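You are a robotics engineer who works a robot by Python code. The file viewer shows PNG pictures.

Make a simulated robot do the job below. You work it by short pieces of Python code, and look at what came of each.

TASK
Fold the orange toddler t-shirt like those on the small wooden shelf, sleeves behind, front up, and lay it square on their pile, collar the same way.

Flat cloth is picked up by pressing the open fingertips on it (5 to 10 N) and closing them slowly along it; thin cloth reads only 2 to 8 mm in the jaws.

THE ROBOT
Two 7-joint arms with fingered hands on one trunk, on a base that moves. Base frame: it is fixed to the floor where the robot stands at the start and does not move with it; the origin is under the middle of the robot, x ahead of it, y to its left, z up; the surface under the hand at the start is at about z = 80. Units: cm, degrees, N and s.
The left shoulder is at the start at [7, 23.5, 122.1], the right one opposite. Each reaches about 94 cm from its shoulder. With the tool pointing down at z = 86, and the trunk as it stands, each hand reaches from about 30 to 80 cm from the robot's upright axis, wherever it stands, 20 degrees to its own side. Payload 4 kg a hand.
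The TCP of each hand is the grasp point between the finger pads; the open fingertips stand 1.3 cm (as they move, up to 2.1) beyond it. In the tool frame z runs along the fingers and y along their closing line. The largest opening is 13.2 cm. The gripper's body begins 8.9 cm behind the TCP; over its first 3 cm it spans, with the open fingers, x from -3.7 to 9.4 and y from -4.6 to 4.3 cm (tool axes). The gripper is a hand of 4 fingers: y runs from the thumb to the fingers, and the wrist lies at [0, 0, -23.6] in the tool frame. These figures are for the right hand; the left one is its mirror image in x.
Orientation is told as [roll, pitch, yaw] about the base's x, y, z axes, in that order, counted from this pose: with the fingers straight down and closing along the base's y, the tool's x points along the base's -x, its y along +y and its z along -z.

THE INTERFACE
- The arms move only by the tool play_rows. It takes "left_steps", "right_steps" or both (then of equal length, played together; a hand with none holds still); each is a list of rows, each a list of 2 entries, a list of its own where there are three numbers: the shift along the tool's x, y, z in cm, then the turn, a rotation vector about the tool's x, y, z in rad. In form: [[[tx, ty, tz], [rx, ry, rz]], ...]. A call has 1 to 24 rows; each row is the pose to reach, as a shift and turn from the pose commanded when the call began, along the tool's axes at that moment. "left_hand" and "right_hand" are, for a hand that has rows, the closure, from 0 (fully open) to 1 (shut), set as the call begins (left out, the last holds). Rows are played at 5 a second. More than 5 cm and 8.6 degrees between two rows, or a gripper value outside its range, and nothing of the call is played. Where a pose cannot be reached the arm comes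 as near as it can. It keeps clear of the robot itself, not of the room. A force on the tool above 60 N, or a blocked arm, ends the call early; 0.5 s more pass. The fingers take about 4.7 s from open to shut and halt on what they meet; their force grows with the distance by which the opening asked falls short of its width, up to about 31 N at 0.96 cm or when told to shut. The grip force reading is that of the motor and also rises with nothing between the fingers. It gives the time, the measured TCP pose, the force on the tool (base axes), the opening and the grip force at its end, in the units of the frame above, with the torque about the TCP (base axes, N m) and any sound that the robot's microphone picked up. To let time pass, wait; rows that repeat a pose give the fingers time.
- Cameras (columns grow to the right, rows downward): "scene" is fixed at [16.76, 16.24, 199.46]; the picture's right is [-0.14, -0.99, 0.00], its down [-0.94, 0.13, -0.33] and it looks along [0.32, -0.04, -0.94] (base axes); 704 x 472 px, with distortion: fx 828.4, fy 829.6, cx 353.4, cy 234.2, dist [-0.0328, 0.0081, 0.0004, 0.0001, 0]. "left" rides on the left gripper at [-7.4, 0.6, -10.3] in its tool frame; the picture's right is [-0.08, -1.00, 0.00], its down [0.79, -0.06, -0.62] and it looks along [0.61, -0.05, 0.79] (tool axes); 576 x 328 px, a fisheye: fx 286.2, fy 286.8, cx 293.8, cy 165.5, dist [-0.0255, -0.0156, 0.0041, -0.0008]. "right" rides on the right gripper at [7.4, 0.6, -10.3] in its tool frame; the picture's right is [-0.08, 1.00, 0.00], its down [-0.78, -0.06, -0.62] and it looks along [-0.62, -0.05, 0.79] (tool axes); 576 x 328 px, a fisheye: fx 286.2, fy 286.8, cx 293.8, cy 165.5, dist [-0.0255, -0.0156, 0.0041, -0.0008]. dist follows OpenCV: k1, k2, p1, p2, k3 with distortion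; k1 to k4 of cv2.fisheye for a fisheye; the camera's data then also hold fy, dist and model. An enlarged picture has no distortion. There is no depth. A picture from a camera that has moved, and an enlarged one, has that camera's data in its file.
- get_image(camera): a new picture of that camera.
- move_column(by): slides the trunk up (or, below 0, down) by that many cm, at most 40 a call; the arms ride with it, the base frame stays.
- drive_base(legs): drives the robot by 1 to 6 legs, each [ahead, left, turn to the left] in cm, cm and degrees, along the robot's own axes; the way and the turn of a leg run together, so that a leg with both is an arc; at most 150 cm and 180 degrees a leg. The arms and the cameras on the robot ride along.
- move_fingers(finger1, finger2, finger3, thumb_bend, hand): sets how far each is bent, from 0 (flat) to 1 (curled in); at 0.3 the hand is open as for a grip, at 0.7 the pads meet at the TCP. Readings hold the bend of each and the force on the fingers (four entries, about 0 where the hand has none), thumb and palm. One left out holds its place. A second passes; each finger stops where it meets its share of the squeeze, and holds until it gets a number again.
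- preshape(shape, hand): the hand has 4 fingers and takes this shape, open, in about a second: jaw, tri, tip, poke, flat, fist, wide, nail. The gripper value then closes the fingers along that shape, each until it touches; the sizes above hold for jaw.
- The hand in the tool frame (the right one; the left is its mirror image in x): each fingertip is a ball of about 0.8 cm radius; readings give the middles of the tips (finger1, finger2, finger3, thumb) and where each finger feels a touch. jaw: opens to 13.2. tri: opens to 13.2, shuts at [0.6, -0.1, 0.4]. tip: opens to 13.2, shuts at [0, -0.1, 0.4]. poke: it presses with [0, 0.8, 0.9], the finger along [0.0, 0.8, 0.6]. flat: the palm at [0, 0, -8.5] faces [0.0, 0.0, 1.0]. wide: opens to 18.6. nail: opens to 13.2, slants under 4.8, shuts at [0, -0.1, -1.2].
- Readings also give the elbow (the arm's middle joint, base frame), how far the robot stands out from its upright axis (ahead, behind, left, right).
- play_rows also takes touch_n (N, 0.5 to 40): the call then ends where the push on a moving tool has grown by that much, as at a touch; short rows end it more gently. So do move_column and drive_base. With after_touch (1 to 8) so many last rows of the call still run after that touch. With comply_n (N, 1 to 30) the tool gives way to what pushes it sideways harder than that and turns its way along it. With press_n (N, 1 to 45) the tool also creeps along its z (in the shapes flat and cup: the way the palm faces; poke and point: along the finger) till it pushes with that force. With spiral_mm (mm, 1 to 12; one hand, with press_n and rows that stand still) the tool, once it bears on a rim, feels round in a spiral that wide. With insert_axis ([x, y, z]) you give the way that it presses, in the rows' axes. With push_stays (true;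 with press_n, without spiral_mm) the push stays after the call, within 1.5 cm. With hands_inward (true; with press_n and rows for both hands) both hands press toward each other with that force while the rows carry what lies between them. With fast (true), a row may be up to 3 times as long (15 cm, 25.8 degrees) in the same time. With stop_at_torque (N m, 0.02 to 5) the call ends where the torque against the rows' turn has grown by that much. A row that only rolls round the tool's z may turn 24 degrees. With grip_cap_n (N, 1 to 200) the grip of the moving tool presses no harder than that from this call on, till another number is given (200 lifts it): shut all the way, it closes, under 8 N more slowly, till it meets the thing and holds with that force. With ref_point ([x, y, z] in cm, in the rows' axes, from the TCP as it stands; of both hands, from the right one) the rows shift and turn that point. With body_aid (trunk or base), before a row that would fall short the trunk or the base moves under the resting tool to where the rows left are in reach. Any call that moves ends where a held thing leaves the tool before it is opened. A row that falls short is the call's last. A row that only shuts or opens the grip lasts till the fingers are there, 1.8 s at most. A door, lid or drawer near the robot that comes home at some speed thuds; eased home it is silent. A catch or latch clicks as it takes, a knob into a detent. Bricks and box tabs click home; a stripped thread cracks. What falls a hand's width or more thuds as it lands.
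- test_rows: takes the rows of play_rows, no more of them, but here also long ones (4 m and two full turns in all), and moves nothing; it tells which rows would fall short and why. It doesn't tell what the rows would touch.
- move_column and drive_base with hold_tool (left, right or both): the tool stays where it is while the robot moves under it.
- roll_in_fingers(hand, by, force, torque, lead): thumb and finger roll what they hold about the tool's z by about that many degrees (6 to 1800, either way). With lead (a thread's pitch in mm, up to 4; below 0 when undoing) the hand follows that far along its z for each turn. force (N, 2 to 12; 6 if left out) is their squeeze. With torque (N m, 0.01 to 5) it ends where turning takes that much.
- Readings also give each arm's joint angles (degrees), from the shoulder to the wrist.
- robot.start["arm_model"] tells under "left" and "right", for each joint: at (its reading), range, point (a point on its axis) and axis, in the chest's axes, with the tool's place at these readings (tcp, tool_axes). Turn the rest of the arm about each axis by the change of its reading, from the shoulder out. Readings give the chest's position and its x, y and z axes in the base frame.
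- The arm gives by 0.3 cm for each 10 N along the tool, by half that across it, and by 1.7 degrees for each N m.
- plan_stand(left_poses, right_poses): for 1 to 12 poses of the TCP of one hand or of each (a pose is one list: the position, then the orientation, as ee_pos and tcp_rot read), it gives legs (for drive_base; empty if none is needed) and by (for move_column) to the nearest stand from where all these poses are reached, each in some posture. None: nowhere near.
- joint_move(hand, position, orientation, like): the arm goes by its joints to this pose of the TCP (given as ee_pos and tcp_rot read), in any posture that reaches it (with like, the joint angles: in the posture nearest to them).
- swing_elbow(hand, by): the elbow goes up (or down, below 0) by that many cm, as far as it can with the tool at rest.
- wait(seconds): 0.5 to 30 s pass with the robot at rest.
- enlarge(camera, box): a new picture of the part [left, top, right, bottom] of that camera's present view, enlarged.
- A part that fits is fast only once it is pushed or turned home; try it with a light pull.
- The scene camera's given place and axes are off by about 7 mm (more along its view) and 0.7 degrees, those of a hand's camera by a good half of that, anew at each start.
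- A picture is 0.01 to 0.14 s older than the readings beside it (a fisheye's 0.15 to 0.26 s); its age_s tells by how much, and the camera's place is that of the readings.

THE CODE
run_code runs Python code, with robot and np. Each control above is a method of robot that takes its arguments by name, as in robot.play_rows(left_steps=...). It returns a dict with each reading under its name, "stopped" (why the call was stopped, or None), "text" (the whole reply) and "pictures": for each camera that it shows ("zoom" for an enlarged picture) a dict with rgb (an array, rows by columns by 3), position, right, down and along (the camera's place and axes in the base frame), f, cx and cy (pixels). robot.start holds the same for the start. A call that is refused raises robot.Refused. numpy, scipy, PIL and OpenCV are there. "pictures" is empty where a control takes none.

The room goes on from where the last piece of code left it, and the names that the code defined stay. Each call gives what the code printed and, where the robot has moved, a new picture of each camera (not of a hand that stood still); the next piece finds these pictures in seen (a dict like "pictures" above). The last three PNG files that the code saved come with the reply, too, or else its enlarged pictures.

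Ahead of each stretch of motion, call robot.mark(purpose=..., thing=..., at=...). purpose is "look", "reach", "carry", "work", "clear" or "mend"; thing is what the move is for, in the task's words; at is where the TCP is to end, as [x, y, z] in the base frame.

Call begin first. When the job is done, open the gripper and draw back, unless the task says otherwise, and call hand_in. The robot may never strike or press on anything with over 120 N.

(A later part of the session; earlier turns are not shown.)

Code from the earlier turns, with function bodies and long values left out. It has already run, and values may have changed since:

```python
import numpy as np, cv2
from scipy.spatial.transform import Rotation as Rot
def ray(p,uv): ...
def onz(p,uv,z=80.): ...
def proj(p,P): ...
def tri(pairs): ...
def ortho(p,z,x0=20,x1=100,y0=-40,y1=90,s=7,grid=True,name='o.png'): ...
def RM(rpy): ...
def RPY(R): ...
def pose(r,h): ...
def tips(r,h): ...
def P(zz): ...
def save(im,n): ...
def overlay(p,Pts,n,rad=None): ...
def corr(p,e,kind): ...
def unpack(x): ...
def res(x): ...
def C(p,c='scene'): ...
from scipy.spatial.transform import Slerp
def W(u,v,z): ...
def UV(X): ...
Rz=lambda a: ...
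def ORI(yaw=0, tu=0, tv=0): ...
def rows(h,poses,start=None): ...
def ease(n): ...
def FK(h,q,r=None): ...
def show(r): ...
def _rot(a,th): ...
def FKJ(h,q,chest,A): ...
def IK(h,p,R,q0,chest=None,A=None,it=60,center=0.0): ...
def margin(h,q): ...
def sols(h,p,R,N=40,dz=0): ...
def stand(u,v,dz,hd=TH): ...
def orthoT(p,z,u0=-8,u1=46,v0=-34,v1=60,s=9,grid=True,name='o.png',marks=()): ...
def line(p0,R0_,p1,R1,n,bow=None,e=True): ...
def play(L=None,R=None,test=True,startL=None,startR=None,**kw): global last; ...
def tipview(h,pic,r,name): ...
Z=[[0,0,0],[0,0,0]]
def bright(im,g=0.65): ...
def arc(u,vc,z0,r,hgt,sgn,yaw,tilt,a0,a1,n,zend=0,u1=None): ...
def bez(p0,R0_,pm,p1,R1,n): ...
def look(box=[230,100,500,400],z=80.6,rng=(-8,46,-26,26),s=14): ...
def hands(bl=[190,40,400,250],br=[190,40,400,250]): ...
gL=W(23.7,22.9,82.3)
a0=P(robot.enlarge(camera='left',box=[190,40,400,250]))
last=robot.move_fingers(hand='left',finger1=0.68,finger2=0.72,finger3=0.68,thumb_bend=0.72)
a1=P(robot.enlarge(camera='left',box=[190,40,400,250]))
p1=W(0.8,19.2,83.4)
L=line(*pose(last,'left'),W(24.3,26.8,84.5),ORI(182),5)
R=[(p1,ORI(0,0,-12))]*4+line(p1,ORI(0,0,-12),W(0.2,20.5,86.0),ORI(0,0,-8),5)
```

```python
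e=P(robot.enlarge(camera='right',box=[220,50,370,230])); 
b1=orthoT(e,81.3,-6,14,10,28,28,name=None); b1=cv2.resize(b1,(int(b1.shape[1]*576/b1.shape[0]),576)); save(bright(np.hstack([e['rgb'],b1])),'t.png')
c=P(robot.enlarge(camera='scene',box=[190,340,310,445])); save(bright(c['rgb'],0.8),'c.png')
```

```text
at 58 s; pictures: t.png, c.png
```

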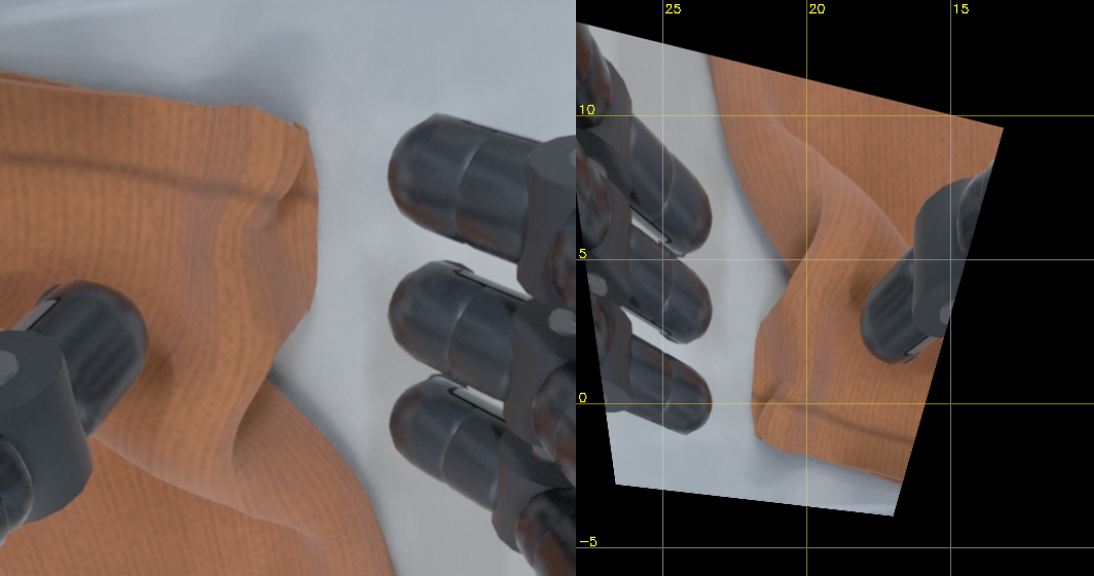

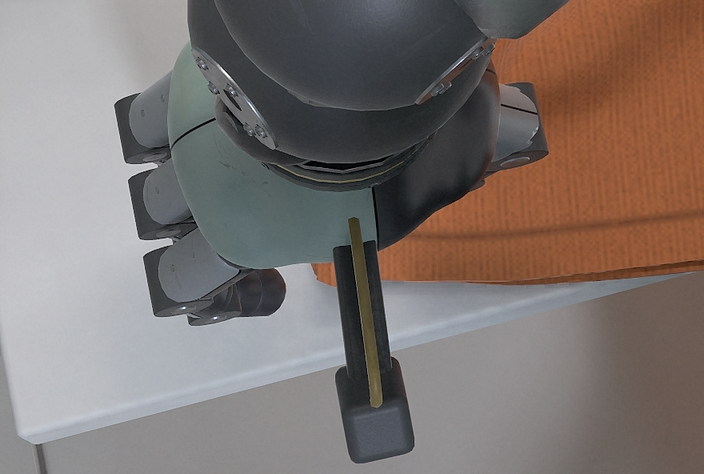

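```python
X,er=tri([(C(c),(317,279)),(e,(303,127))]); print(UV(X),X[2],er)
print(UV(tips(last,'right')),tips(last,'right')[:,2])
f=P(robot.enlarge(camera='right',box=[185,110,285,210])); save(bright(f['rgb'],0.55),'t.png')
```

```text
[-1.51 21.81] 82.12983737463318 [0.18766443911454161, 0.18766443911454808]
[[-1.97 23.34]
 [ 0.28 23.27]
 [ 2.48 23.37]
 [ 0.29 17.82]] [85.71 85.81 85.83 85.29]
at 58 s; pictures: t.png
```

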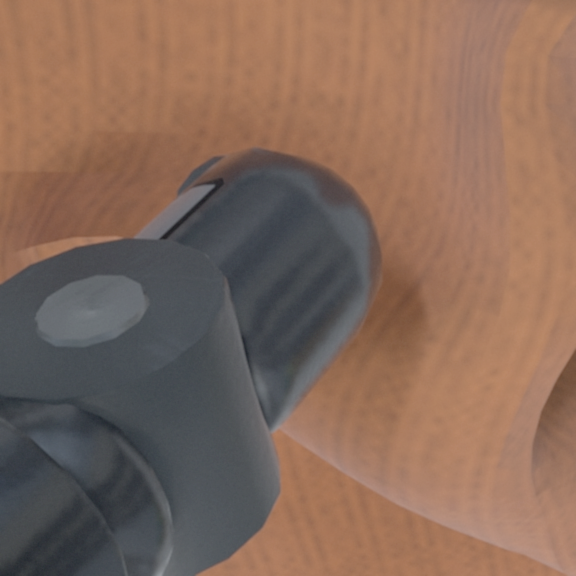

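```python
for tv,v in ((0,21.8),(-3,21.8)):
    x=robot.test_rows(right_steps=rows('right',line(*pose(last,'right'),W(0.4,v,82.0),ORI(-10,0,tv),5))); print(x['text'])
```

```text
right hand would fall short: row 5 (row 5: joint 2, 5 at its end (1 is at the shoulder); short by 0.4 cm and 1.0 degrees; no clear posture reaches the last pose from here; it does with the base 7.1 cm ahead and 7.1 to the left; it does with the tool turned by [1.0, 15.0, 0.0] degrees about the base axes; with body_aid the robot looks for a place from which the rows are in reach)
right fingertips at the last pose, as now bent (base frame): [[35.5, 32.5, 81.5], [37.8, 32.4, 81.5], [40.1, 32.3, 81.5], [37.6, 27.0, 81.7]]
every row is in reach
right fingertips at the last pose, as now bent (base frame): [[35.5, 32.5, 81.7], [37.8, 32.4, 81.7], [40.1, 32.4, 81.6], [37.6, 27.0, 81.6]]
at 58 s; pictures: scene
```

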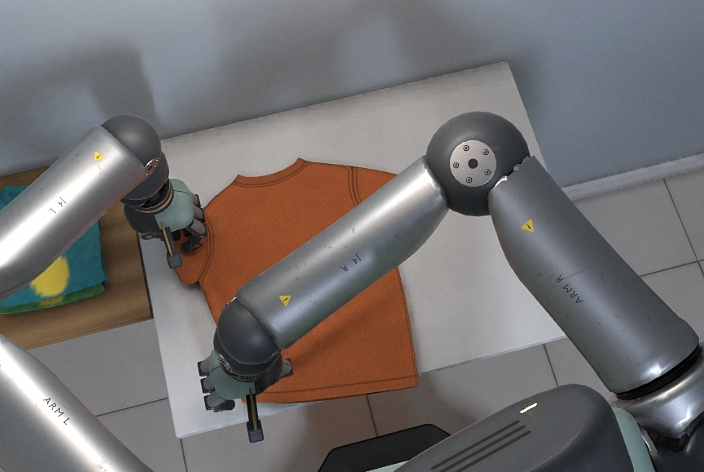

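```python
gR=W(0.3,21.8,82.6)
play(None,line(*pose(last,'right'),gR,ORI(-8,0,-3),5),right_hand=0.78)
last=robot.play_rows(right_steps=[Z]*5,press_n=5); show(last)
e0=P(robot.enlarge(camera='right',box=[190,40,400,250])); save(bright(e0['rgb']),'t.png')
```

```text
t 59.2 stopped None
left uv [24.36 26.84] z 84.56 rot [0.0, 0.1, -170.9] F [0.2, -0.2, 0.4] gap 1.17 grip 0.1 ff [0.0, 0.0, 0.0, 0.1, 0.0, 0.1] 
   q [105.3, 37.5, -125.0, 93.1, -63.8, 10.4, 56.2] elbow [38.5, 51.3, 127.7] tips [[-2.27, 1.13, 0.61], [-0.05, 1.72, 0.71], [2.33, 1.1, 0.46], [-0.01, -0.18, 0.58]]
right uv [ 0.23 21.79] z 82.63 rot [3.0, 0.8, -0.8] F [-0.2, 0.3, -0.1] gap 2.8 grip 0.1 ff [0.0, 0.0, 0.0, 0.0, 0.0, 0.0] 
   q [90.9, -23.3, -104.8, 86.4, -71.8, 0.9, 118.0] elbow [46.79, 2.21, 121.5] tips [[2.25, 2.25, 0.6], [0.05, 2.15, 0.46], [-2.29, 2.24, 0.64], [0.01, -2.22, 0.36]]
t 60.7 stopped None
left uv [24.35 26.83] z 84.55 rot [0.0, 0.1, -170.9] F [0.0, -0.1, 0.1] gap 1.17 grip 0.0 ff [0.0, 0.0, 0.1, 0.0, 0.0, 0.0] 
   q [105.3, 37.5, -125.0, 93.1, -63.8, 10.4, 56.2] elbow [38.5, 51.3, 127.7] tips [[-2.27, 1.13, 0.61], [-0.05, 1.72, 0.71], [2.33, 1.1, 0.46], [-0.01, -0.18, 0.58]]
right uv [ 0.24 21.83] z 81.98 rot [2.9, 0.8, -0.8] F [1.1, 0.3, 4.8] gap 2.9 grip 0.1 ff [0.1, 0.0, 0.0, 0.0, 0.0, 0.0] 
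   q [90.2, -23.6, -105.6, 85.6, -71.4, 0.6, 117.5] elbow [46.71, 2.41, 121.09] tips [[2.25, 2.25, 0.6], [0.05, 2.15, 0.46], [-2.29, 2.24, 0.64], [0.01, -2.22, 0.36]]
at 61 s; pictures: scene, right, t.png
```

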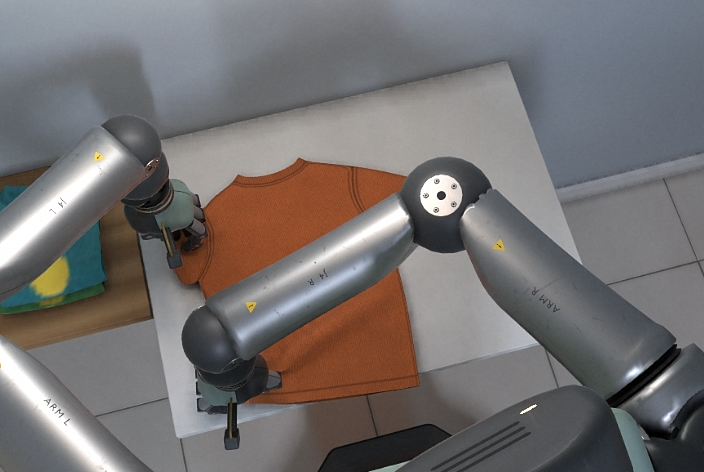

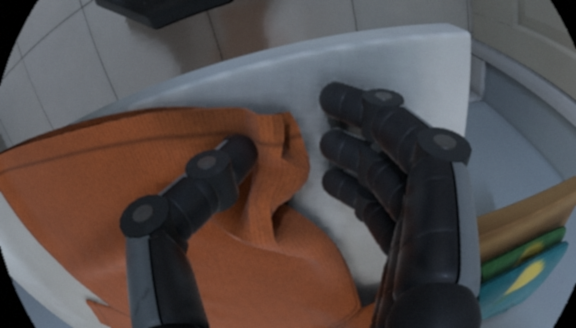

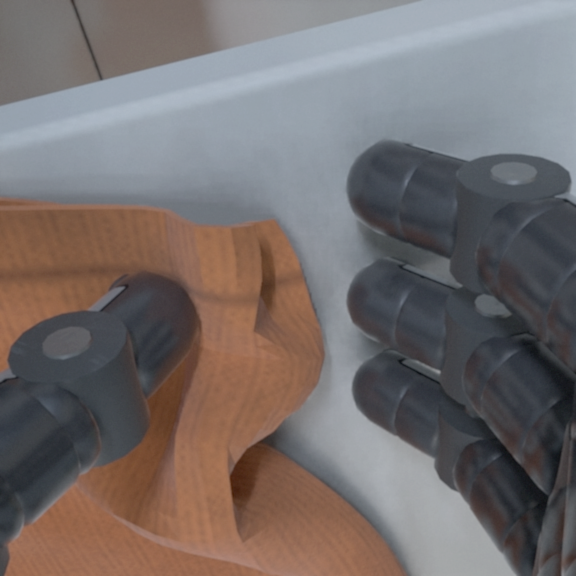

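```python
gR=W(7.5,21.0,85.0)
robot.mark(purpose='mend',thing='orange toddler t-shirt, left side edge near the hem',at=gR.tolist())
play(None,bez(*pose(last,'right'),W(1,21.4,87),gR,ORI(-15,0,-4),8))
e0=P(robot.enlarge(camera='right',box=[150,0,420,270]));
b1=orthoT(e0,81.0,-5,18,10,30,25,name=None,marks=UV(tips(last,'right'))); b1=cv2.resize(b1,(int(b1.shape[1]*576/b1.shape[0]),576)); save(bright(np.hstack([e0['rgb'],b1])),'t.png')
```

```text
t 62.9 stopped None
left uv [24.34 26.84] z 84.54 rot [0.0, 0.0, -170.9] F [0.0, 0.0, 0.1] gap 1.17 grip 0.1 ff [0.1, 0.0, 0.0, 0.0, 0.0, 0.0] 
   q [104.9, 37.6, -124.9, 93.1, -63.7, 10.1, 56.2] elbow [38.49, 51.3, 127.8] tips [[-2.27, 1.13, 0.61], [-0.05, 1.72, 0.71], [2.33, 1.1, 0.46], [-0.01, -0.18, 0.58]]
right uv [ 7.54 20.94] z 84.85 rot [3.9, 0.9, -8.4] F [-0.3, 0.2, 0.1] gap 2.75 grip 0.1 ff [0.1, 0.0, 0.0, 0.0, 0.1, 0.0] 
   q [94.1, -19.3, -105.1, 80.2, -70.4, 5.5, 115.9] elbow [48.09, 0.2, 123.5] tips [[2.25, 2.25, 0.6], [0.05, 2.15, 0.46], [-2.29, 2.24, 0.64], [-0.02, -2.37, 0.44]]
at 63 s; pictures: scene, right, t.png
```

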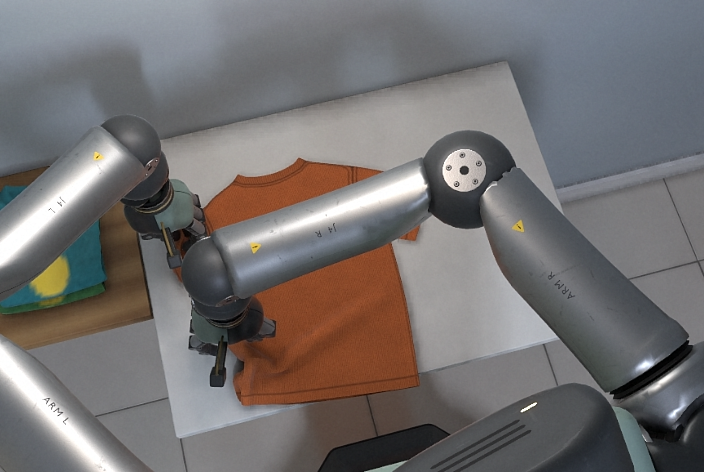

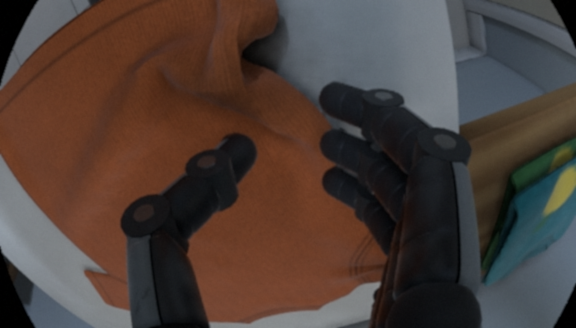

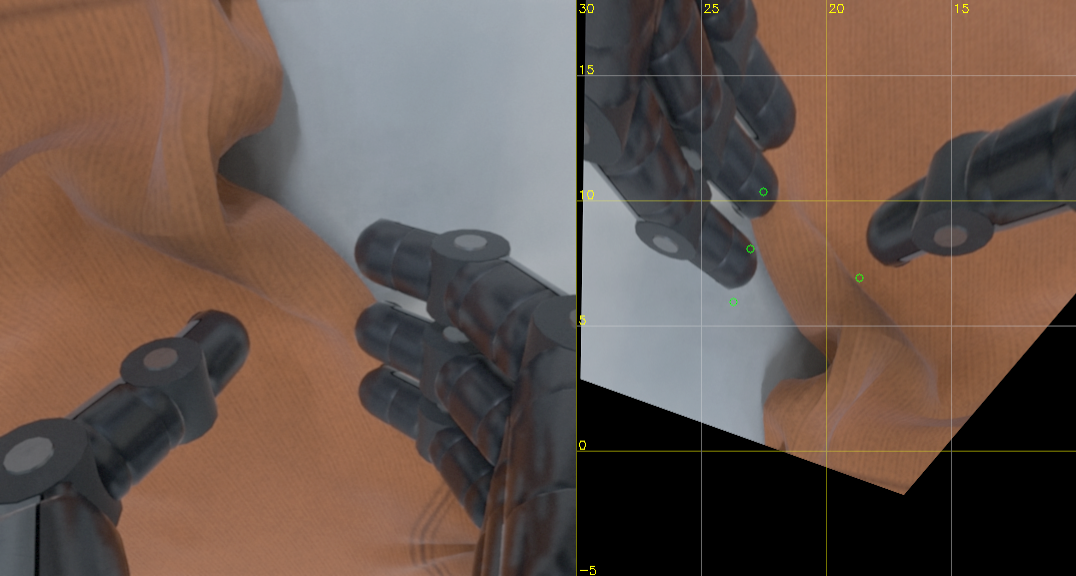

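```python
c=P(robot.enlarge(camera='scene',box=[200,310,330,420])); save(bright(c['rgb'],0.8),'c.png')
e1=P(robot.enlarge(camera='right',box=[170,0,330,100])); save(bright(e1['rgb']),'t.png')
look([170,100,470,420],rng=(-10,44,-18,34));
```

```text
at 63 s; pictures: c.png, t.png, o.png
```

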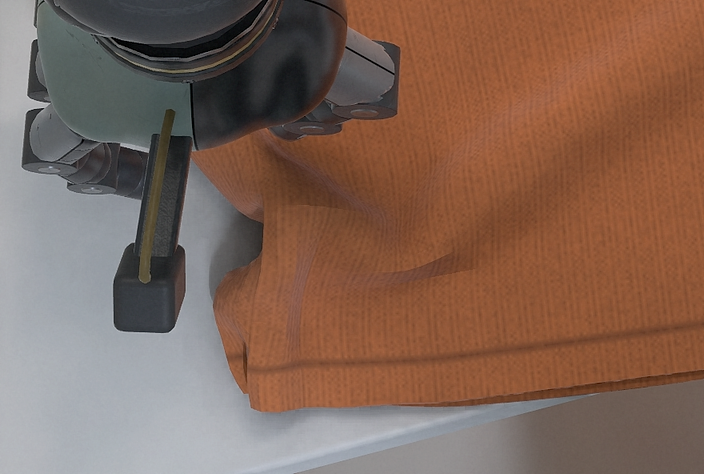

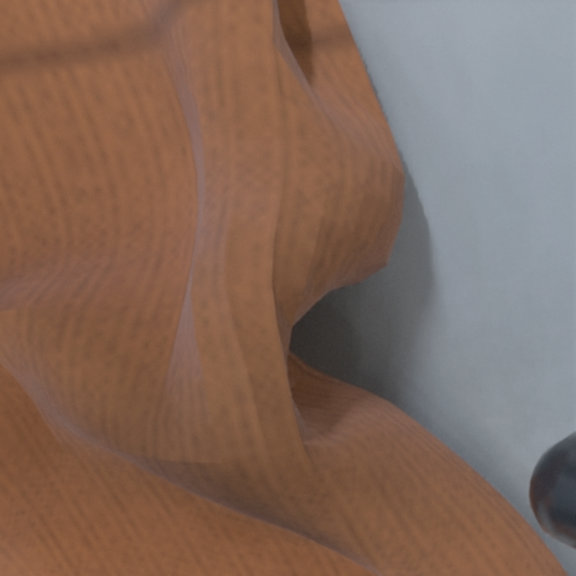

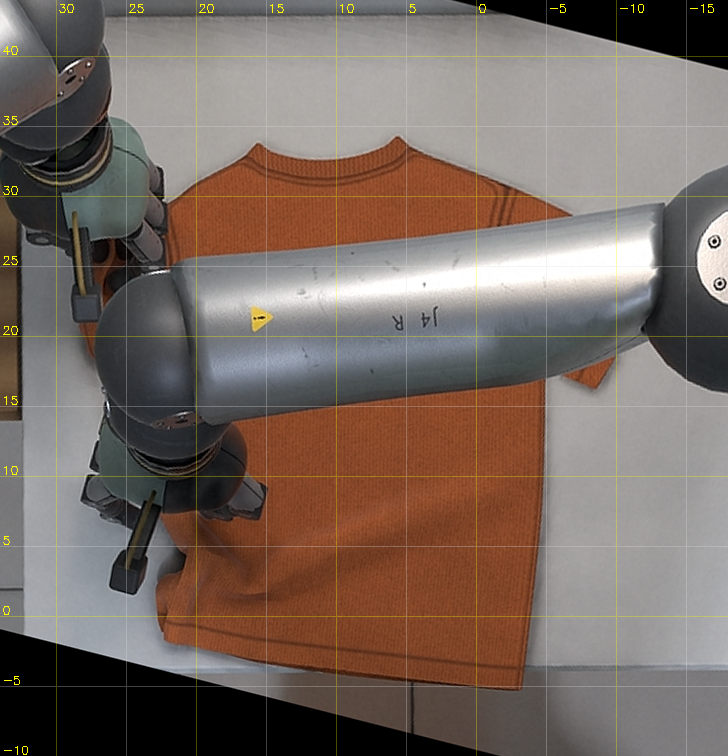

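```python
gR=W(7.2,21.6,82.5)
play(None,line(*pose(last,'right'),gR,ORI(-15,0,-3),4))
last=robot.play_rows(right_steps=[Z]*5,press_n=6); show(last)
e0=P(robot.enlarge(camera='right',box=[190,40,400,250]))
last=robot.move_fingers(hand='right',finger1=0.68,finger2=0.73,finger3=0.68,thumb_bend=0.71); show(last); print(last['right_bend'])
e1=P(robot.enlarge(camera='right',box=[190,40,400,250])); save(np.hstack([bright(e0['rgb']),bright(e1['rgb'])]),'t.png')
```

```text
t 64.7 stopped None
left uv [24.35 26.84] z 84.54 rot [0.0, 0.0, -170.9] F [0.1, 0.1, 0.1] gap 1.17 grip 0.0 ff [0.0, 0.0, 0.1, 0.0, 0.0, 0.1] 
   q [104.9, 37.6, -124.9, 93.0, -63.7, 10.1, 56.1] elbow [38.49, 51.3, 127.8] tips [[-2.27, 1.13, 0.61], [-0.05, 1.72, 0.71], [2.33, 1.1, 0.46], [-0.01, -0.18, 0.58]]
right uv [ 7.09 21.56] z 82.5 rot [3.2, 0.8, -8.0] F [0.0, 0.4, 0.1] gap 2.75 grip 0.0 ff [0.1, 0.1, 0.0, 0.0, 0.0, 0.1] 
   q [91.7, -21.7, -107.4, 76.9, -69.4, 4.7, 114.7] elbow [47.39, 1.39, 122.11] tips [[2.25, 2.25, 0.6], [0.05, 2.15, 0.46], [-2.29, 2.24, 0.64], [-0.02, -2.37, 0.44]]
t 66.0 stopped None
left uv [24.35 26.83] z 84.53 rot [0.0, 0.0, -170.9] F [0.0, 0.1, -0.1] gap 1.17 grip 0.0 ff [0.1, 0.1, 0.0, 0.1, 0.1, 0.0] 
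   q [104.8, 37.5, -124.9, 93.0, -63.6, 10.1, 56.1] elbow [38.49, 51.3, 127.8] tips [[-2.27, 1.13, 0.61], [-0.05, 1.72, 0.71], [2.33, 1.1, 0.46], [-0.01, -0.18, 0.58]]
right uv [ 7.17 21.62] z 82.04 rot [2.8, 0.8, -8.1] F [0.5, -1.1, 5.3] gap 2.82 grip 0.1 ff [0.0, 0.0, 0.1, 0.1, 0.1, 0.0] 
   q [91.2, -22.3, -107.9, 75.7, -69.5, 4.9, 114.3] elbow [47.2, 1.72, 121.79] tips [[2.25, 2.25, 0.6], [0.05, 2.15, 0.46], [-2.29, 2.24, 0.64], [-0.02, -2.37, 0.44]]
t 66.9 stopped None
left uv [24.33 26.83] z 84.55 rot [0.0, 0.1, -170.9] F [0.2, 0.1, 0.0] gap 1.15 grip 0.0 ff [0.1, 0.0, 0.0, 0.0, 0.0, 0.0] 
   q [104.8, 37.5, -124.9, 93.0, -63.7, 10.1, 56.1] elbow [38.49, 51.3, 127.8] tips [[-2.27, 1.13, 0.61], [-0.05, 1.72, 0.71], [2.33, 1.1, 0.46], [-0.01, -0.18, 0.58]]
right uv [ 7.14 21.66] z 82.01 rot [3.0, 0.8, -8.1] F [0.0, -0.1, 4.0] gap 1.76 grip 0.0 ff [0.0, 0.1, 0.0, 0.0, 0.1, 0.0] 
   q [91.2, -22.3, -107.9, 75.8, -69.3, 4.7, 114.3] elbow [47.19, 1.71, 121.71] tips [[2.36, 1.26, 0.54], [0.0, 0.92, 0.35], [-2.31, 1.22, 0.48], [-0.05, -1.14, 0.37]]
[0.67, 0.7, 0.68, 0.69]
at 67 s; pictures: scene, right, t.png
```

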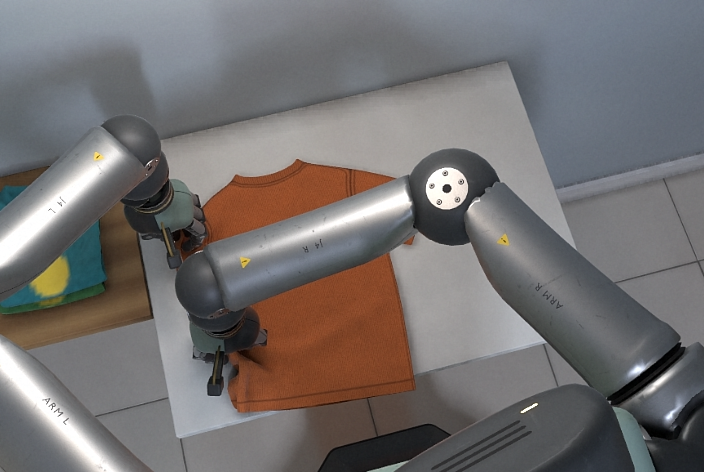

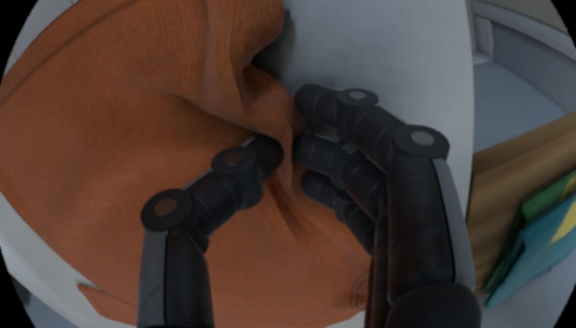

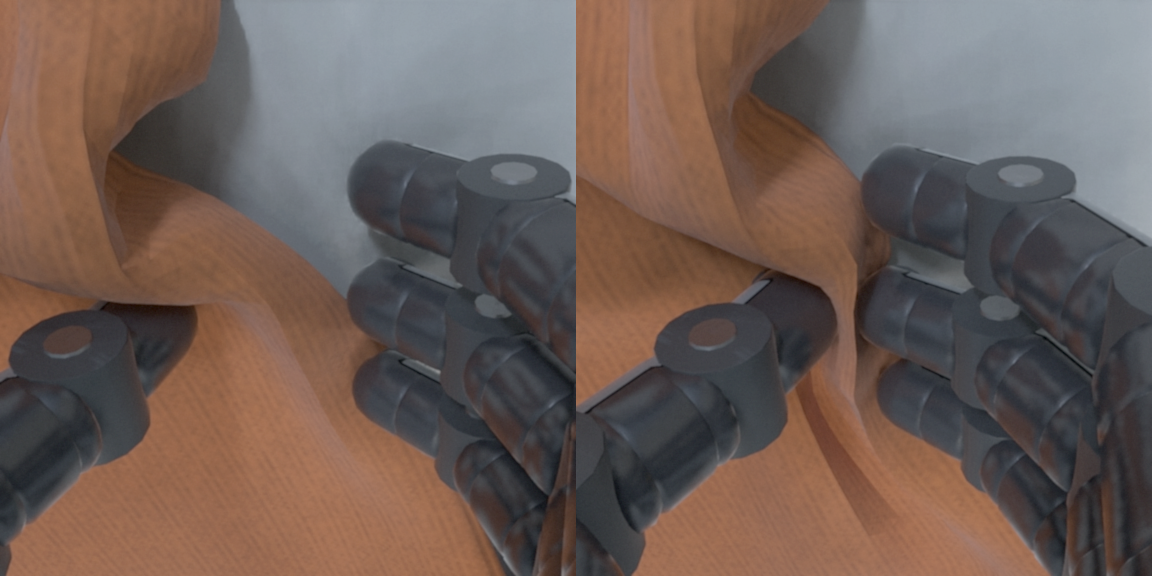

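```python
robot.mark(purpose='work',thing='orange toddler t-shirt, fold the left side in',at=W(6.6,16.6,83.3).tolist())
def cub(p0,R0_,a,b,p1,R1,n,e=True):
    sl=Slerp([0,1],Rot.from_matrix([R0_,R1])); ts=ease(n) if e else np.arange(1,n+1)/n
    return [((1-s)**3*p0+3*s*(1-s)**2*a+3*s*s*(1-s)*b+s**3*p1,sl(s).as_matrix()) for s in ts]
L=cub(*pose(last,'left'),W(24.6,25,90),W(24.8,15,89.5),W(24.8,13.4,83.2),ORI(180,0,-18),18)
R=cub(*pose(last,'right'),W(6.9,21.5,85.3),W(6.6,17.5,85.6),W(6.5,16.6,83.3),ORI(0,0,-35),18)
play(L,R)
look([170,100,470,420],rng=(-10,44,-18,34)); hands([100,0,480,280],[130,0,450,300]);
```

```text
t 71.7 stopped None
left uv [24.81 13.44] z 83.15 rot [-18.0, -0.1, -173.5] F [-0.3, 0.0, 0.3] gap 1.15 grip 0.1 ff [0.0, 0.1, 0.0, 0.1, 0.0, 0.0] 
   q [101.8, 3.8, -128.4, 79.4, -72.6, 13.0, 71.8] elbow [46.81, 32.9, 127.41] tips [[-2.27, 1.13, 0.61], [-0.05, 1.72, 0.71], [2.33, 1.1, 0.46], [-0.03, -0.04, 0.52]]
right uv [ 6.51 16.49] z 83.19 rot [35.1, 0.0, 6.7] F [0.2, -0.4, 0.5] gap 1.78 grip 0.1 ff [0.1, 0.0, 0.1, 0.1, 0.0, 0.1] 
   q [83.9, 13.3, -108.6, 110.4, -37.1, -14.2, 88.0] elbow [53.01, -18.81, 117.5] tips [[2.36, 1.26, 0.54], [-0.02, 0.76, 0.35], [-2.28, 1.16, 0.5], [-0.05, -1.14, 0.37]]
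at 72 s; pictures: scene, right, left, o.png, t.png
```

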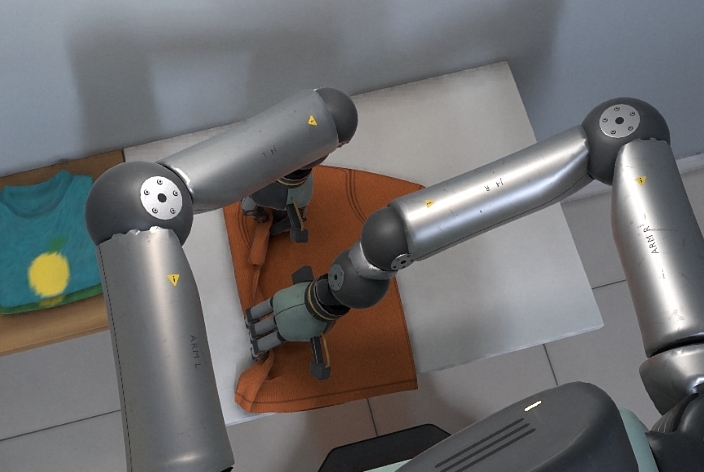

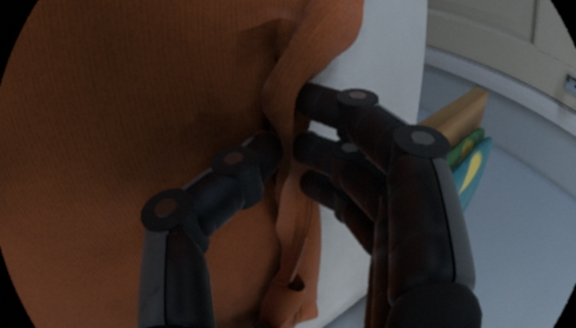

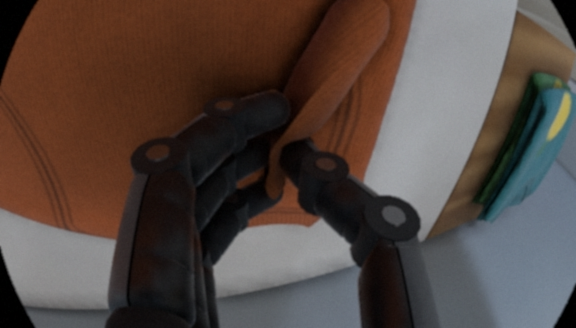

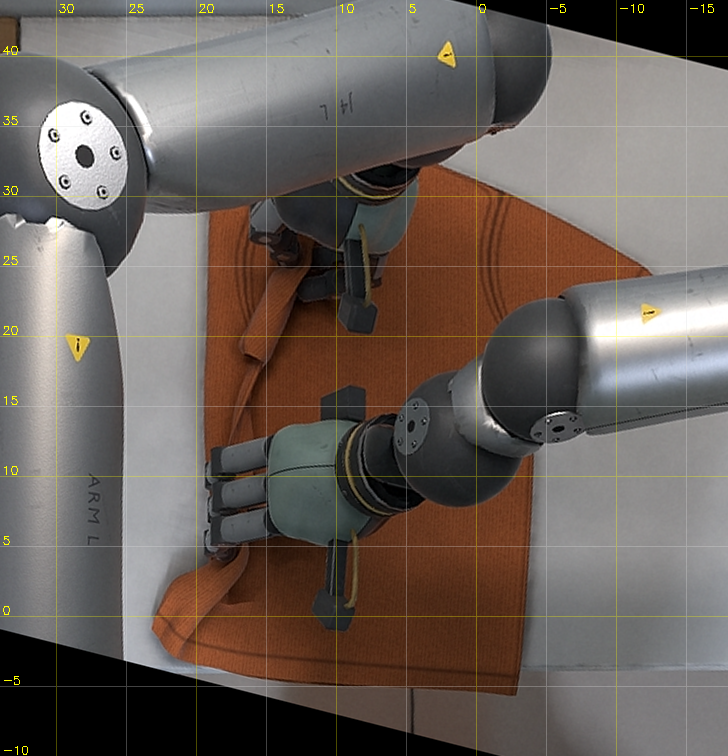

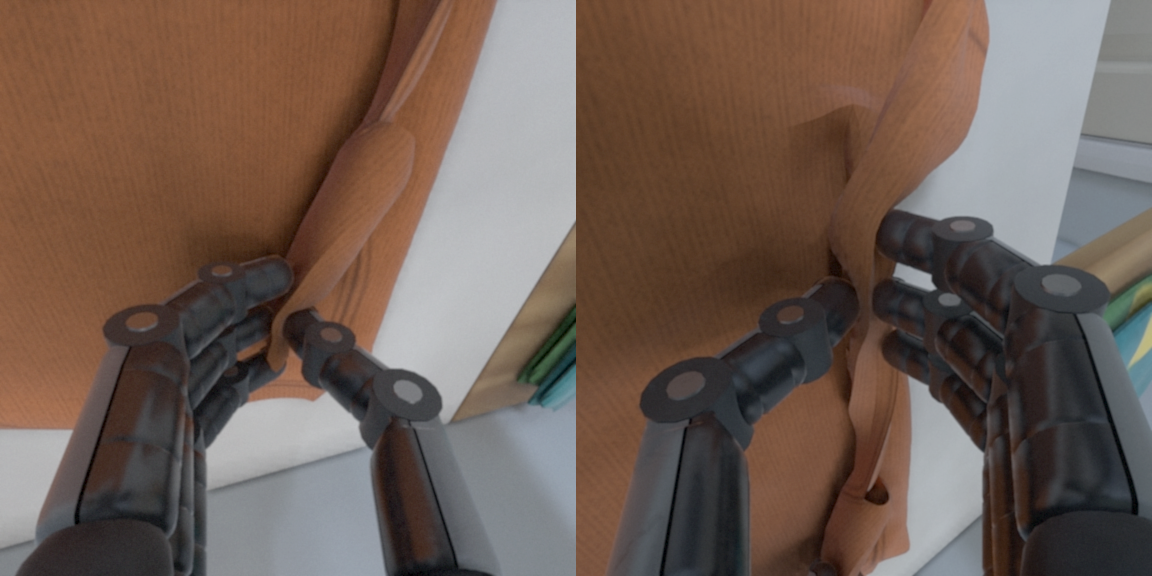

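```python
gR=W(-0.5,20.5,86.5)
robot.mark(purpose='reach',thing='orange toddler t-shirt, left hem corner',at=gR.tolist())
pr,Rr=pose(last,'right')
R=[(pr,Rr)]*2+line(pr,Rr,W(6.3,13.8,85.2),ORI(0,0,-30),4,e=False)+cub(W(6.3,13.8,85.2),ORI(0,0,-30),W(6,12.5,87.5),W(1,18,89),gR,ORI(-10,0,-6),10)
play(None,R,right_hand=0.82)
look([170,100,470,420],rng=(-10,44,-18,34)); hands([100,0,480,280],[130,0,450,328]);
```

```text
t 76.4 stopped None
left uv [24.78 13.48] z 83.16 rot [-17.9, -0.1, -173.5] F [-0.2, 0.1, 0.2] gap 1.14 grip 0.2 ff [0.0, 0.0, 0.0, 0.1, 0.0, 0.1] 
   q [102.0, 3.8, -128.3, 79.5, -72.8, 13.1, 71.8] elbow [46.7, 32.88, 127.29] tips [[-2.27, 1.13, 0.61], [-0.05, 1.72, 0.71], [2.33, 1.1, 0.46], [-0.03, -0.04, 0.52]]
right uv [-0.47 20.47] z 86.41 rot [6.1, 1.0, -2.8] F [-0.2, 0.3, 0.1] gap 2.51 grip 0.1 ff [0.0, 0.0, 0.0, 0.0, 0.0, 0.0] 
   q [96.4, -18.8, -102.4, 96.3, -69.4, 1.6, 125.4] elbow [48.19, 0.01, 124.89] tips [[2.37, 2.02, 0.55], [-0.06, 1.97, 0.51], [-2.33, 1.97, 0.54], [-0.05, -2.22, 0.28]]
at 76 s; pictures: scene, right, o.png, t.png
```

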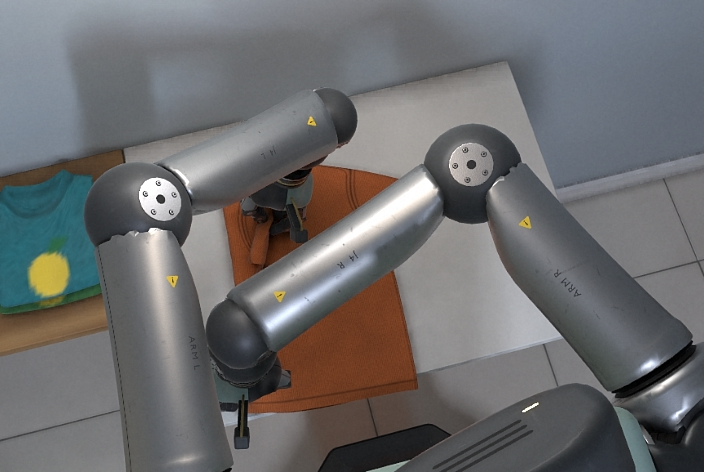

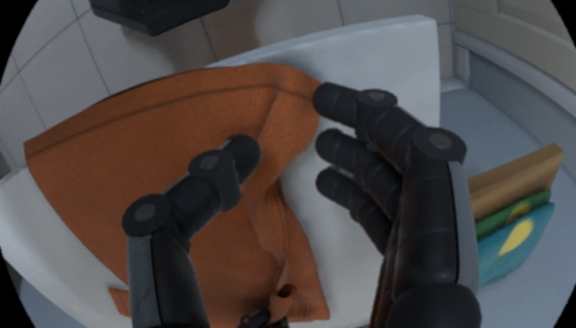

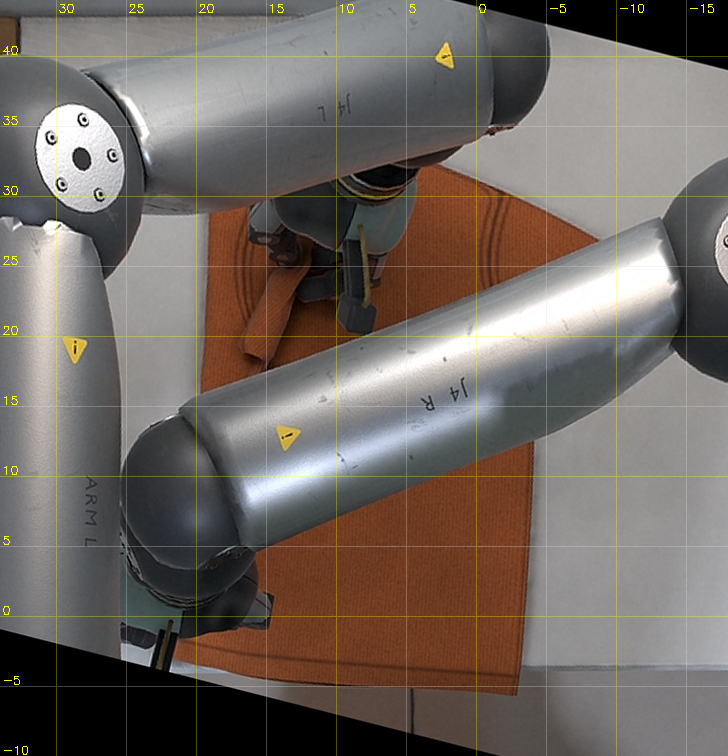

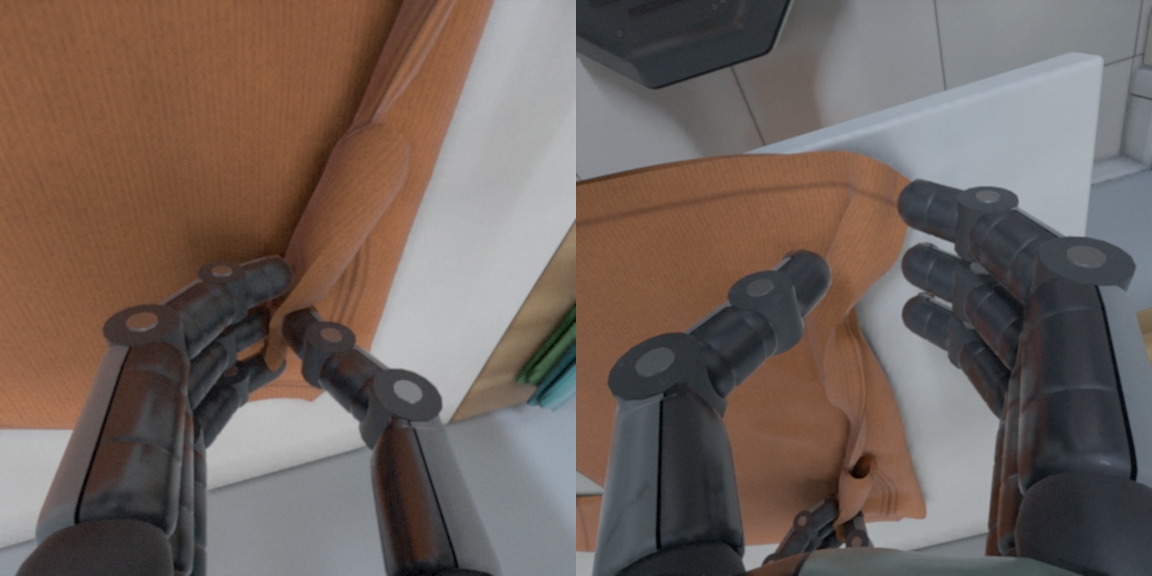

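```python
e0=P(robot.enlarge(camera='right',box=[210,40,390,230]));
b1=orthoT(e0,81.5,-7,14,10,28,28,name=None,marks=UV(tips(last,'right'))); b1=cv2.resize(b1,(int(b1.shape[1]*576/b1.shape[0]),576)); save(bright(np.hstack([e0['rgb'],b1])),'t.png')
e1=P(robot.enlarge(camera='right',box=[220,190,350,328])); save(bright(e1['rgb']),'c.png')
```

```text
at 76 s; pictures: t.png, c.png
```

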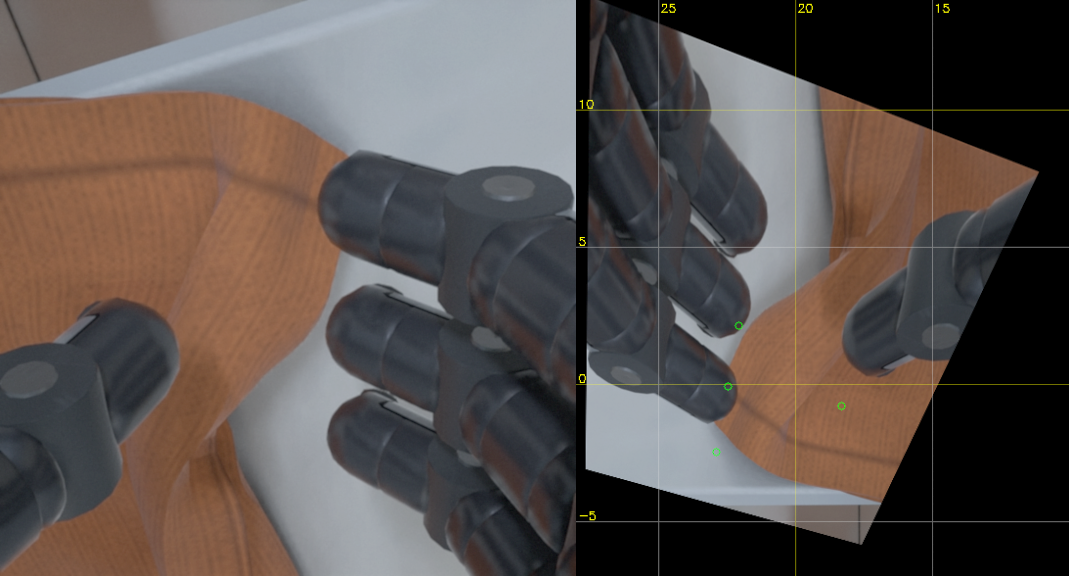

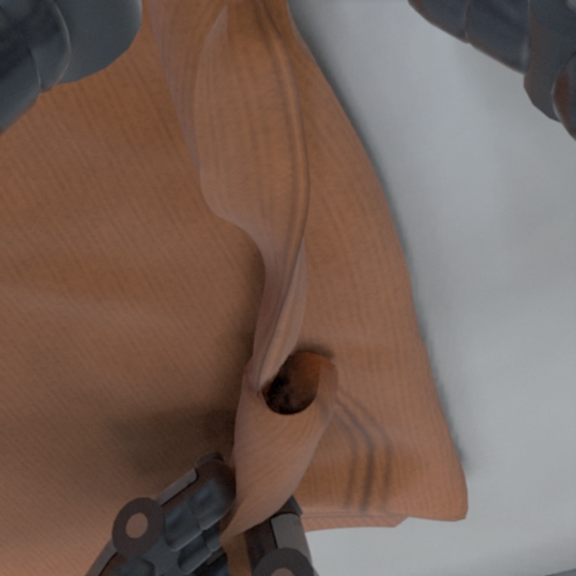

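```python
gR=W(-0.4,22.9,82.7)
play(None,bez(*pose(last,'right'),W(-0.4,22.9,85.5),gR,ORI(-10,0,-7),6))
last=robot.play_rows(right_steps=[Z]*5,press_n=4); show(last)
e0=P(robot.enlarge(camera='right',box=[190,40,400,250]))
save(bright(e0['rgb']),'t.png')
```

```text
t 78.0 stopped None
left uv [24.78 13.48] z 83.16 rot [-17.9, -0.1, -173.5] F [-0.3, 0.0, 0.2] gap 1.14 grip 0.1 ff [0.1, 0.1, 0.0, 0.0, 0.0, 0.0] 
   q [102.0, 3.8, -128.3, 79.5, -72.8, 13.1, 71.8] elbow [46.7, 32.88, 127.29] tips [[-2.27, 1.13, 0.61], [-0.05, 1.72, 0.71], [2.33, 1.1, 0.46], [-0.03, -0.04, 0.52]]
right uv [-0.42 22.88] z 82.74 rot [6.4, 1.1, -3.3] F [-0.3, 0.0, 0.3] gap 2.51 grip 0.1 ff [0.1, 0.0, 0.0, 0.0, 0.0, 0.1] 
   q [92.4, -23.2, -106.4, 88.9, -66.7, -0.2, 122.8] elbow [46.89, 2.1, 122.4] tips [[2.37, 2.02, 0.55], [-0.06, 1.97, 0.51], [-2.33, 1.97, 0.54], [-0.05, -2.22, 0.28]]
t 79.4 stopped None
left uv [24.78 13.47] z 83.16 rot [-17.9, -0.1, -173.5] F [-0.2, 0.0, 0.1] gap 1.14 grip 0.1 ff [0.0, 0.0, 0.2, 0.0, 0.0, 0.0] 
   q [102.0, 3.8, -128.3, 79.5, -72.8, 13.1, 71.8] elbow [46.7, 32.88, 127.29] tips [[-2.27, 1.13, 0.61], [-0.05, 1.72, 0.71], [2.33, 1.1, 0.46], [-0.03, -0.04, 0.52]]
right uv [-0.45 22.96] z 82.15 rot [6.3, 1.2, -3.3] F [0.2, 0.3, 2.5] gap 2.5 grip 0.0 ff [0.0, 0.0, 0.1, 0.0, 0.1, 0.1] 
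   q [91.8, -23.4, -107.1, 88.3, -66.4, -0.5, 122.4] elbow [46.81, 2.3, 122.0] tips [[2.37, 2.02, 0.55], [-0.06, 1.97, 0.51], [-2.33, 1.97, 0.54], [-0.04, -2.05, 0.31]]
at 79 s; pictures: scene, right, t.png
```

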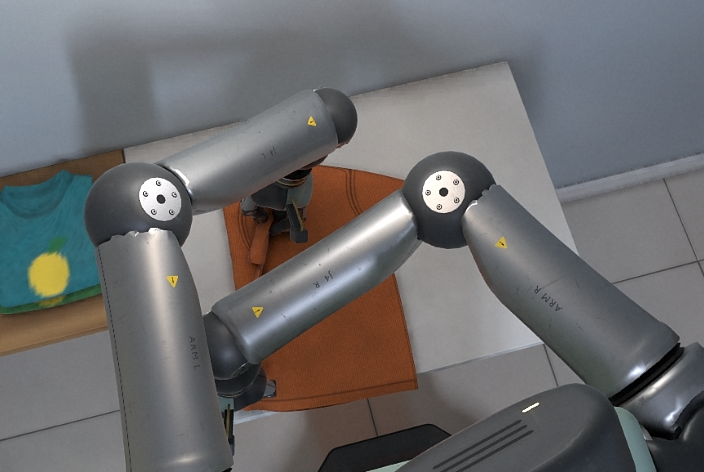

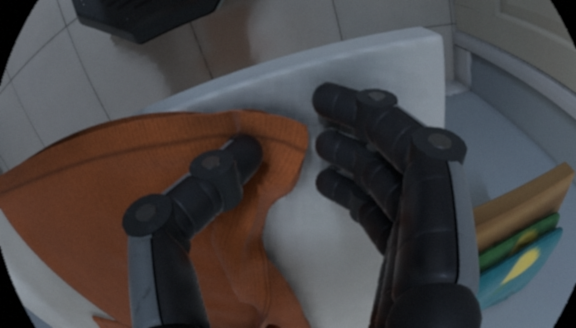

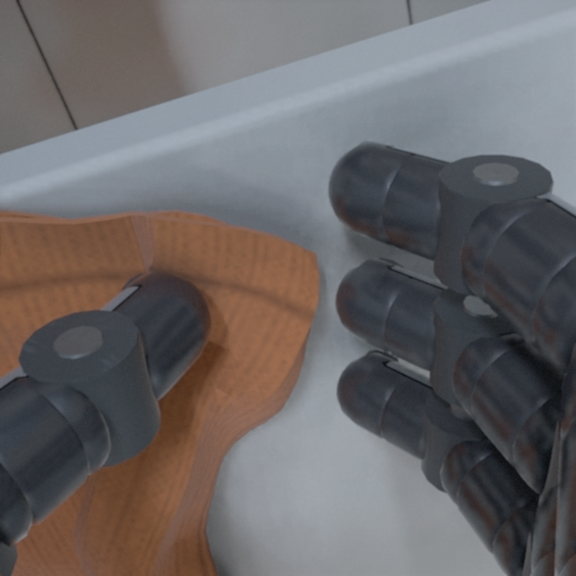

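```python
last=robot.move_fingers(hand='right',finger1=0.68,finger2=0.74,finger3=0.68,thumb_bend=0.71); show(last); print(last['right_bend'])
e1=P(robot.enlarge(camera='right',box=[190,40,400,250])); save(bright(e1['rgb']),'t.png')
```

```text
t 80.3 stopped None
left uv [24.77 13.47] z 83.16 rot [-17.9, -0.1, -173.5] F [-0.3, 0.0, 0.2] gap 1.14 grip 0.0 ff [0.1, 0.0, 0.0, 0.0, 0.0, 0.0] 
   q [102.0, 3.8, -128.3, 79.5, -72.8, 13.1, 71.8] elbow [46.7, 32.88, 127.29] tips [[-2.27, 1.13, 0.61], [-0.05, 1.72, 0.71], [2.33, 1.1, 0.46], [-0.03, -0.04, 0.52]]
right uv [-0.45 22.96] z 82.11 rot [6.4, 1.1, -3.3] F [0.0, 0.3, 0.9] gap 1.66 grip 0.0 ff [0.0, 0.0, 0.1, 0.1, 0.0, 0.1] 
   q [91.7, -23.4, -107.1, 88.3, -66.3, -0.6, 122.5] elbow [46.81, 2.3, 122.0] tips [[2.24, 1.12, 0.55], [0.0, 0.4, 0.19], [-2.31, 1.13, 0.46], [0.05, -1.01, 0.4]]
[0.68, 0.72, 0.68, 0.7]
at 80 s; pictures: scene, right, t.png
```

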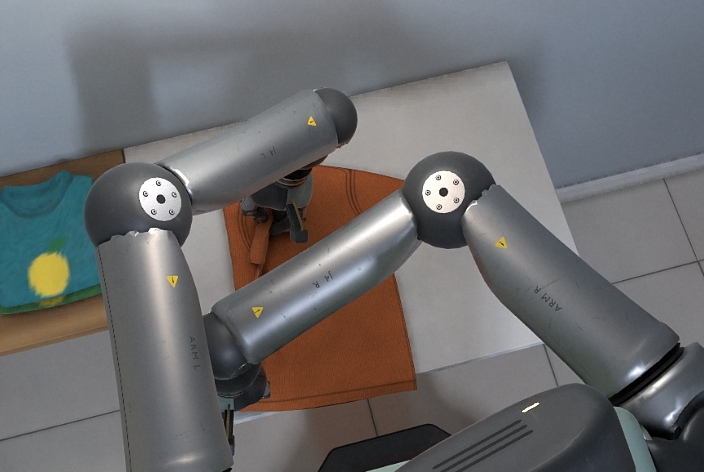

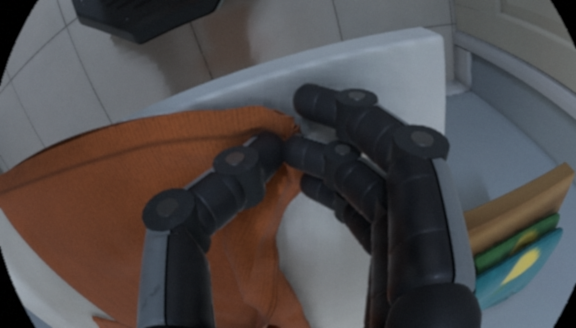

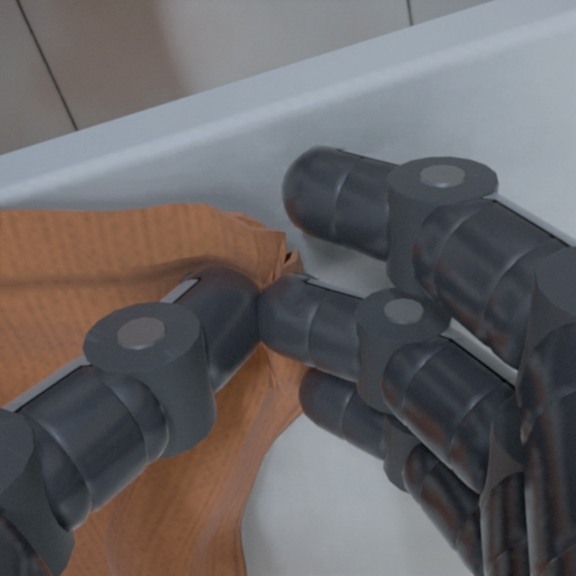

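```python
robot.mark(purpose='mend',thing='orange toddler t-shirt, left hem corner',at=W(-0.4,23.0,82).tolist())
last=robot.drive_base(legs=[[0,10,0]],hold_tool='both'); show(last); print(last['robot x, y, heading'])
R=bez(*pose(last,'right'),W(-0.4,23.2,84.2),W(-0.4,23.2,82.8),ORI(-10,0,2),6)
play(None,R,right_hand=0.83)
e0=P(robot.enlarge(camera='right',box=[190,40,400,250]))
b1=orthoT(e0,81.0,-7,8,14,29,38,name=None,marks=UV(tips(last,'right'))); b1=cv2.resize(b1,(int(b1.shape[1]*576/b1.shape[0]),576)); save(bright(np.hstack([e0['rgb'],b1])),'t.png')
```

```text
t 83.0 stopped None
left uv [24.79 12.98] z 83.16 rot [-18.0, 0.0, -173.6] F [0.0, 0.2, 0.2] gap 1.14 grip 0.1 ff [0.0, 0.0, 0.0, 0.0, 0.0, 0.0] 
   q [98.2, -11.2, -126.5, 63.8, -76.6, 18.4, 71.7] elbow [45.7, 33.29, 125.1] tips [[-2.27, 1.13, 0.61], [-0.05, 1.72, 0.71], [2.33, 1.1, 0.46], [-0.03, -0.04, 0.52]]
right uv [-0.41 22.52] z 82.12 rot [6.5, 1.1, -3.4] F [0.0, 0.7, 0.3] gap 1.63 grip 0.0 ff [0.0, 0.0, 0.0, 0.0, 0.0, 0.0] 
   q [92.3, -8.2, -108.1, 108.7, -65.9, -6.8, 125.9] elbow [49.9, 3.6, 122.51] tips [[2.24, 1.12, 0.55], [0.0, 0.4, 0.19], [-2.31, 1.13, 0.46], [0.05, -1.01, 0.4]]
[7.45, 14.09, 7.1]
t 84.4 stopped None
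left uv [24.82 13.04] z 83.15 rot [-18.0, 0.1, -173.6] F [0.0, 0.3, 0.2] gap 1.14 grip 0.0 ff [0.0, 0.1, 0.1, 0.0, 0.1, 0.0] 
   q [98.2, -11.2, -126.5, 63.8, -76.6, 18.4, 71.7] elbow [45.7, 33.29, 125.1] tips [[-2.27, 1.13, 0.61], [-0.05, 1.72, 0.71], [2.33, 1.1, 0.46], [-0.03, -0.04, 0.52]]
right uv [-0.42 23.26] z 82.87 rot [-1.8, -0.4, -3.0] F [-0.1, 0.5, -0.3] gap 2.11 grip 0.1 ff [0.0, 0.1, 0.1, 0.0, 0.0, 0.0] 
   q [94.3, -16.2, -107.5, 100.6, -72.6, 1.2, 126.3] elbow [47.88, 8.09, 123.6] tips [[2.34, 1.91, 0.53], [0.06, 1.94, 0.44], [-2.27, 1.92, 0.52], [-0.04, -2.06, 0.41]]
at 84 s; pictures: scene, right, left, t.png
```

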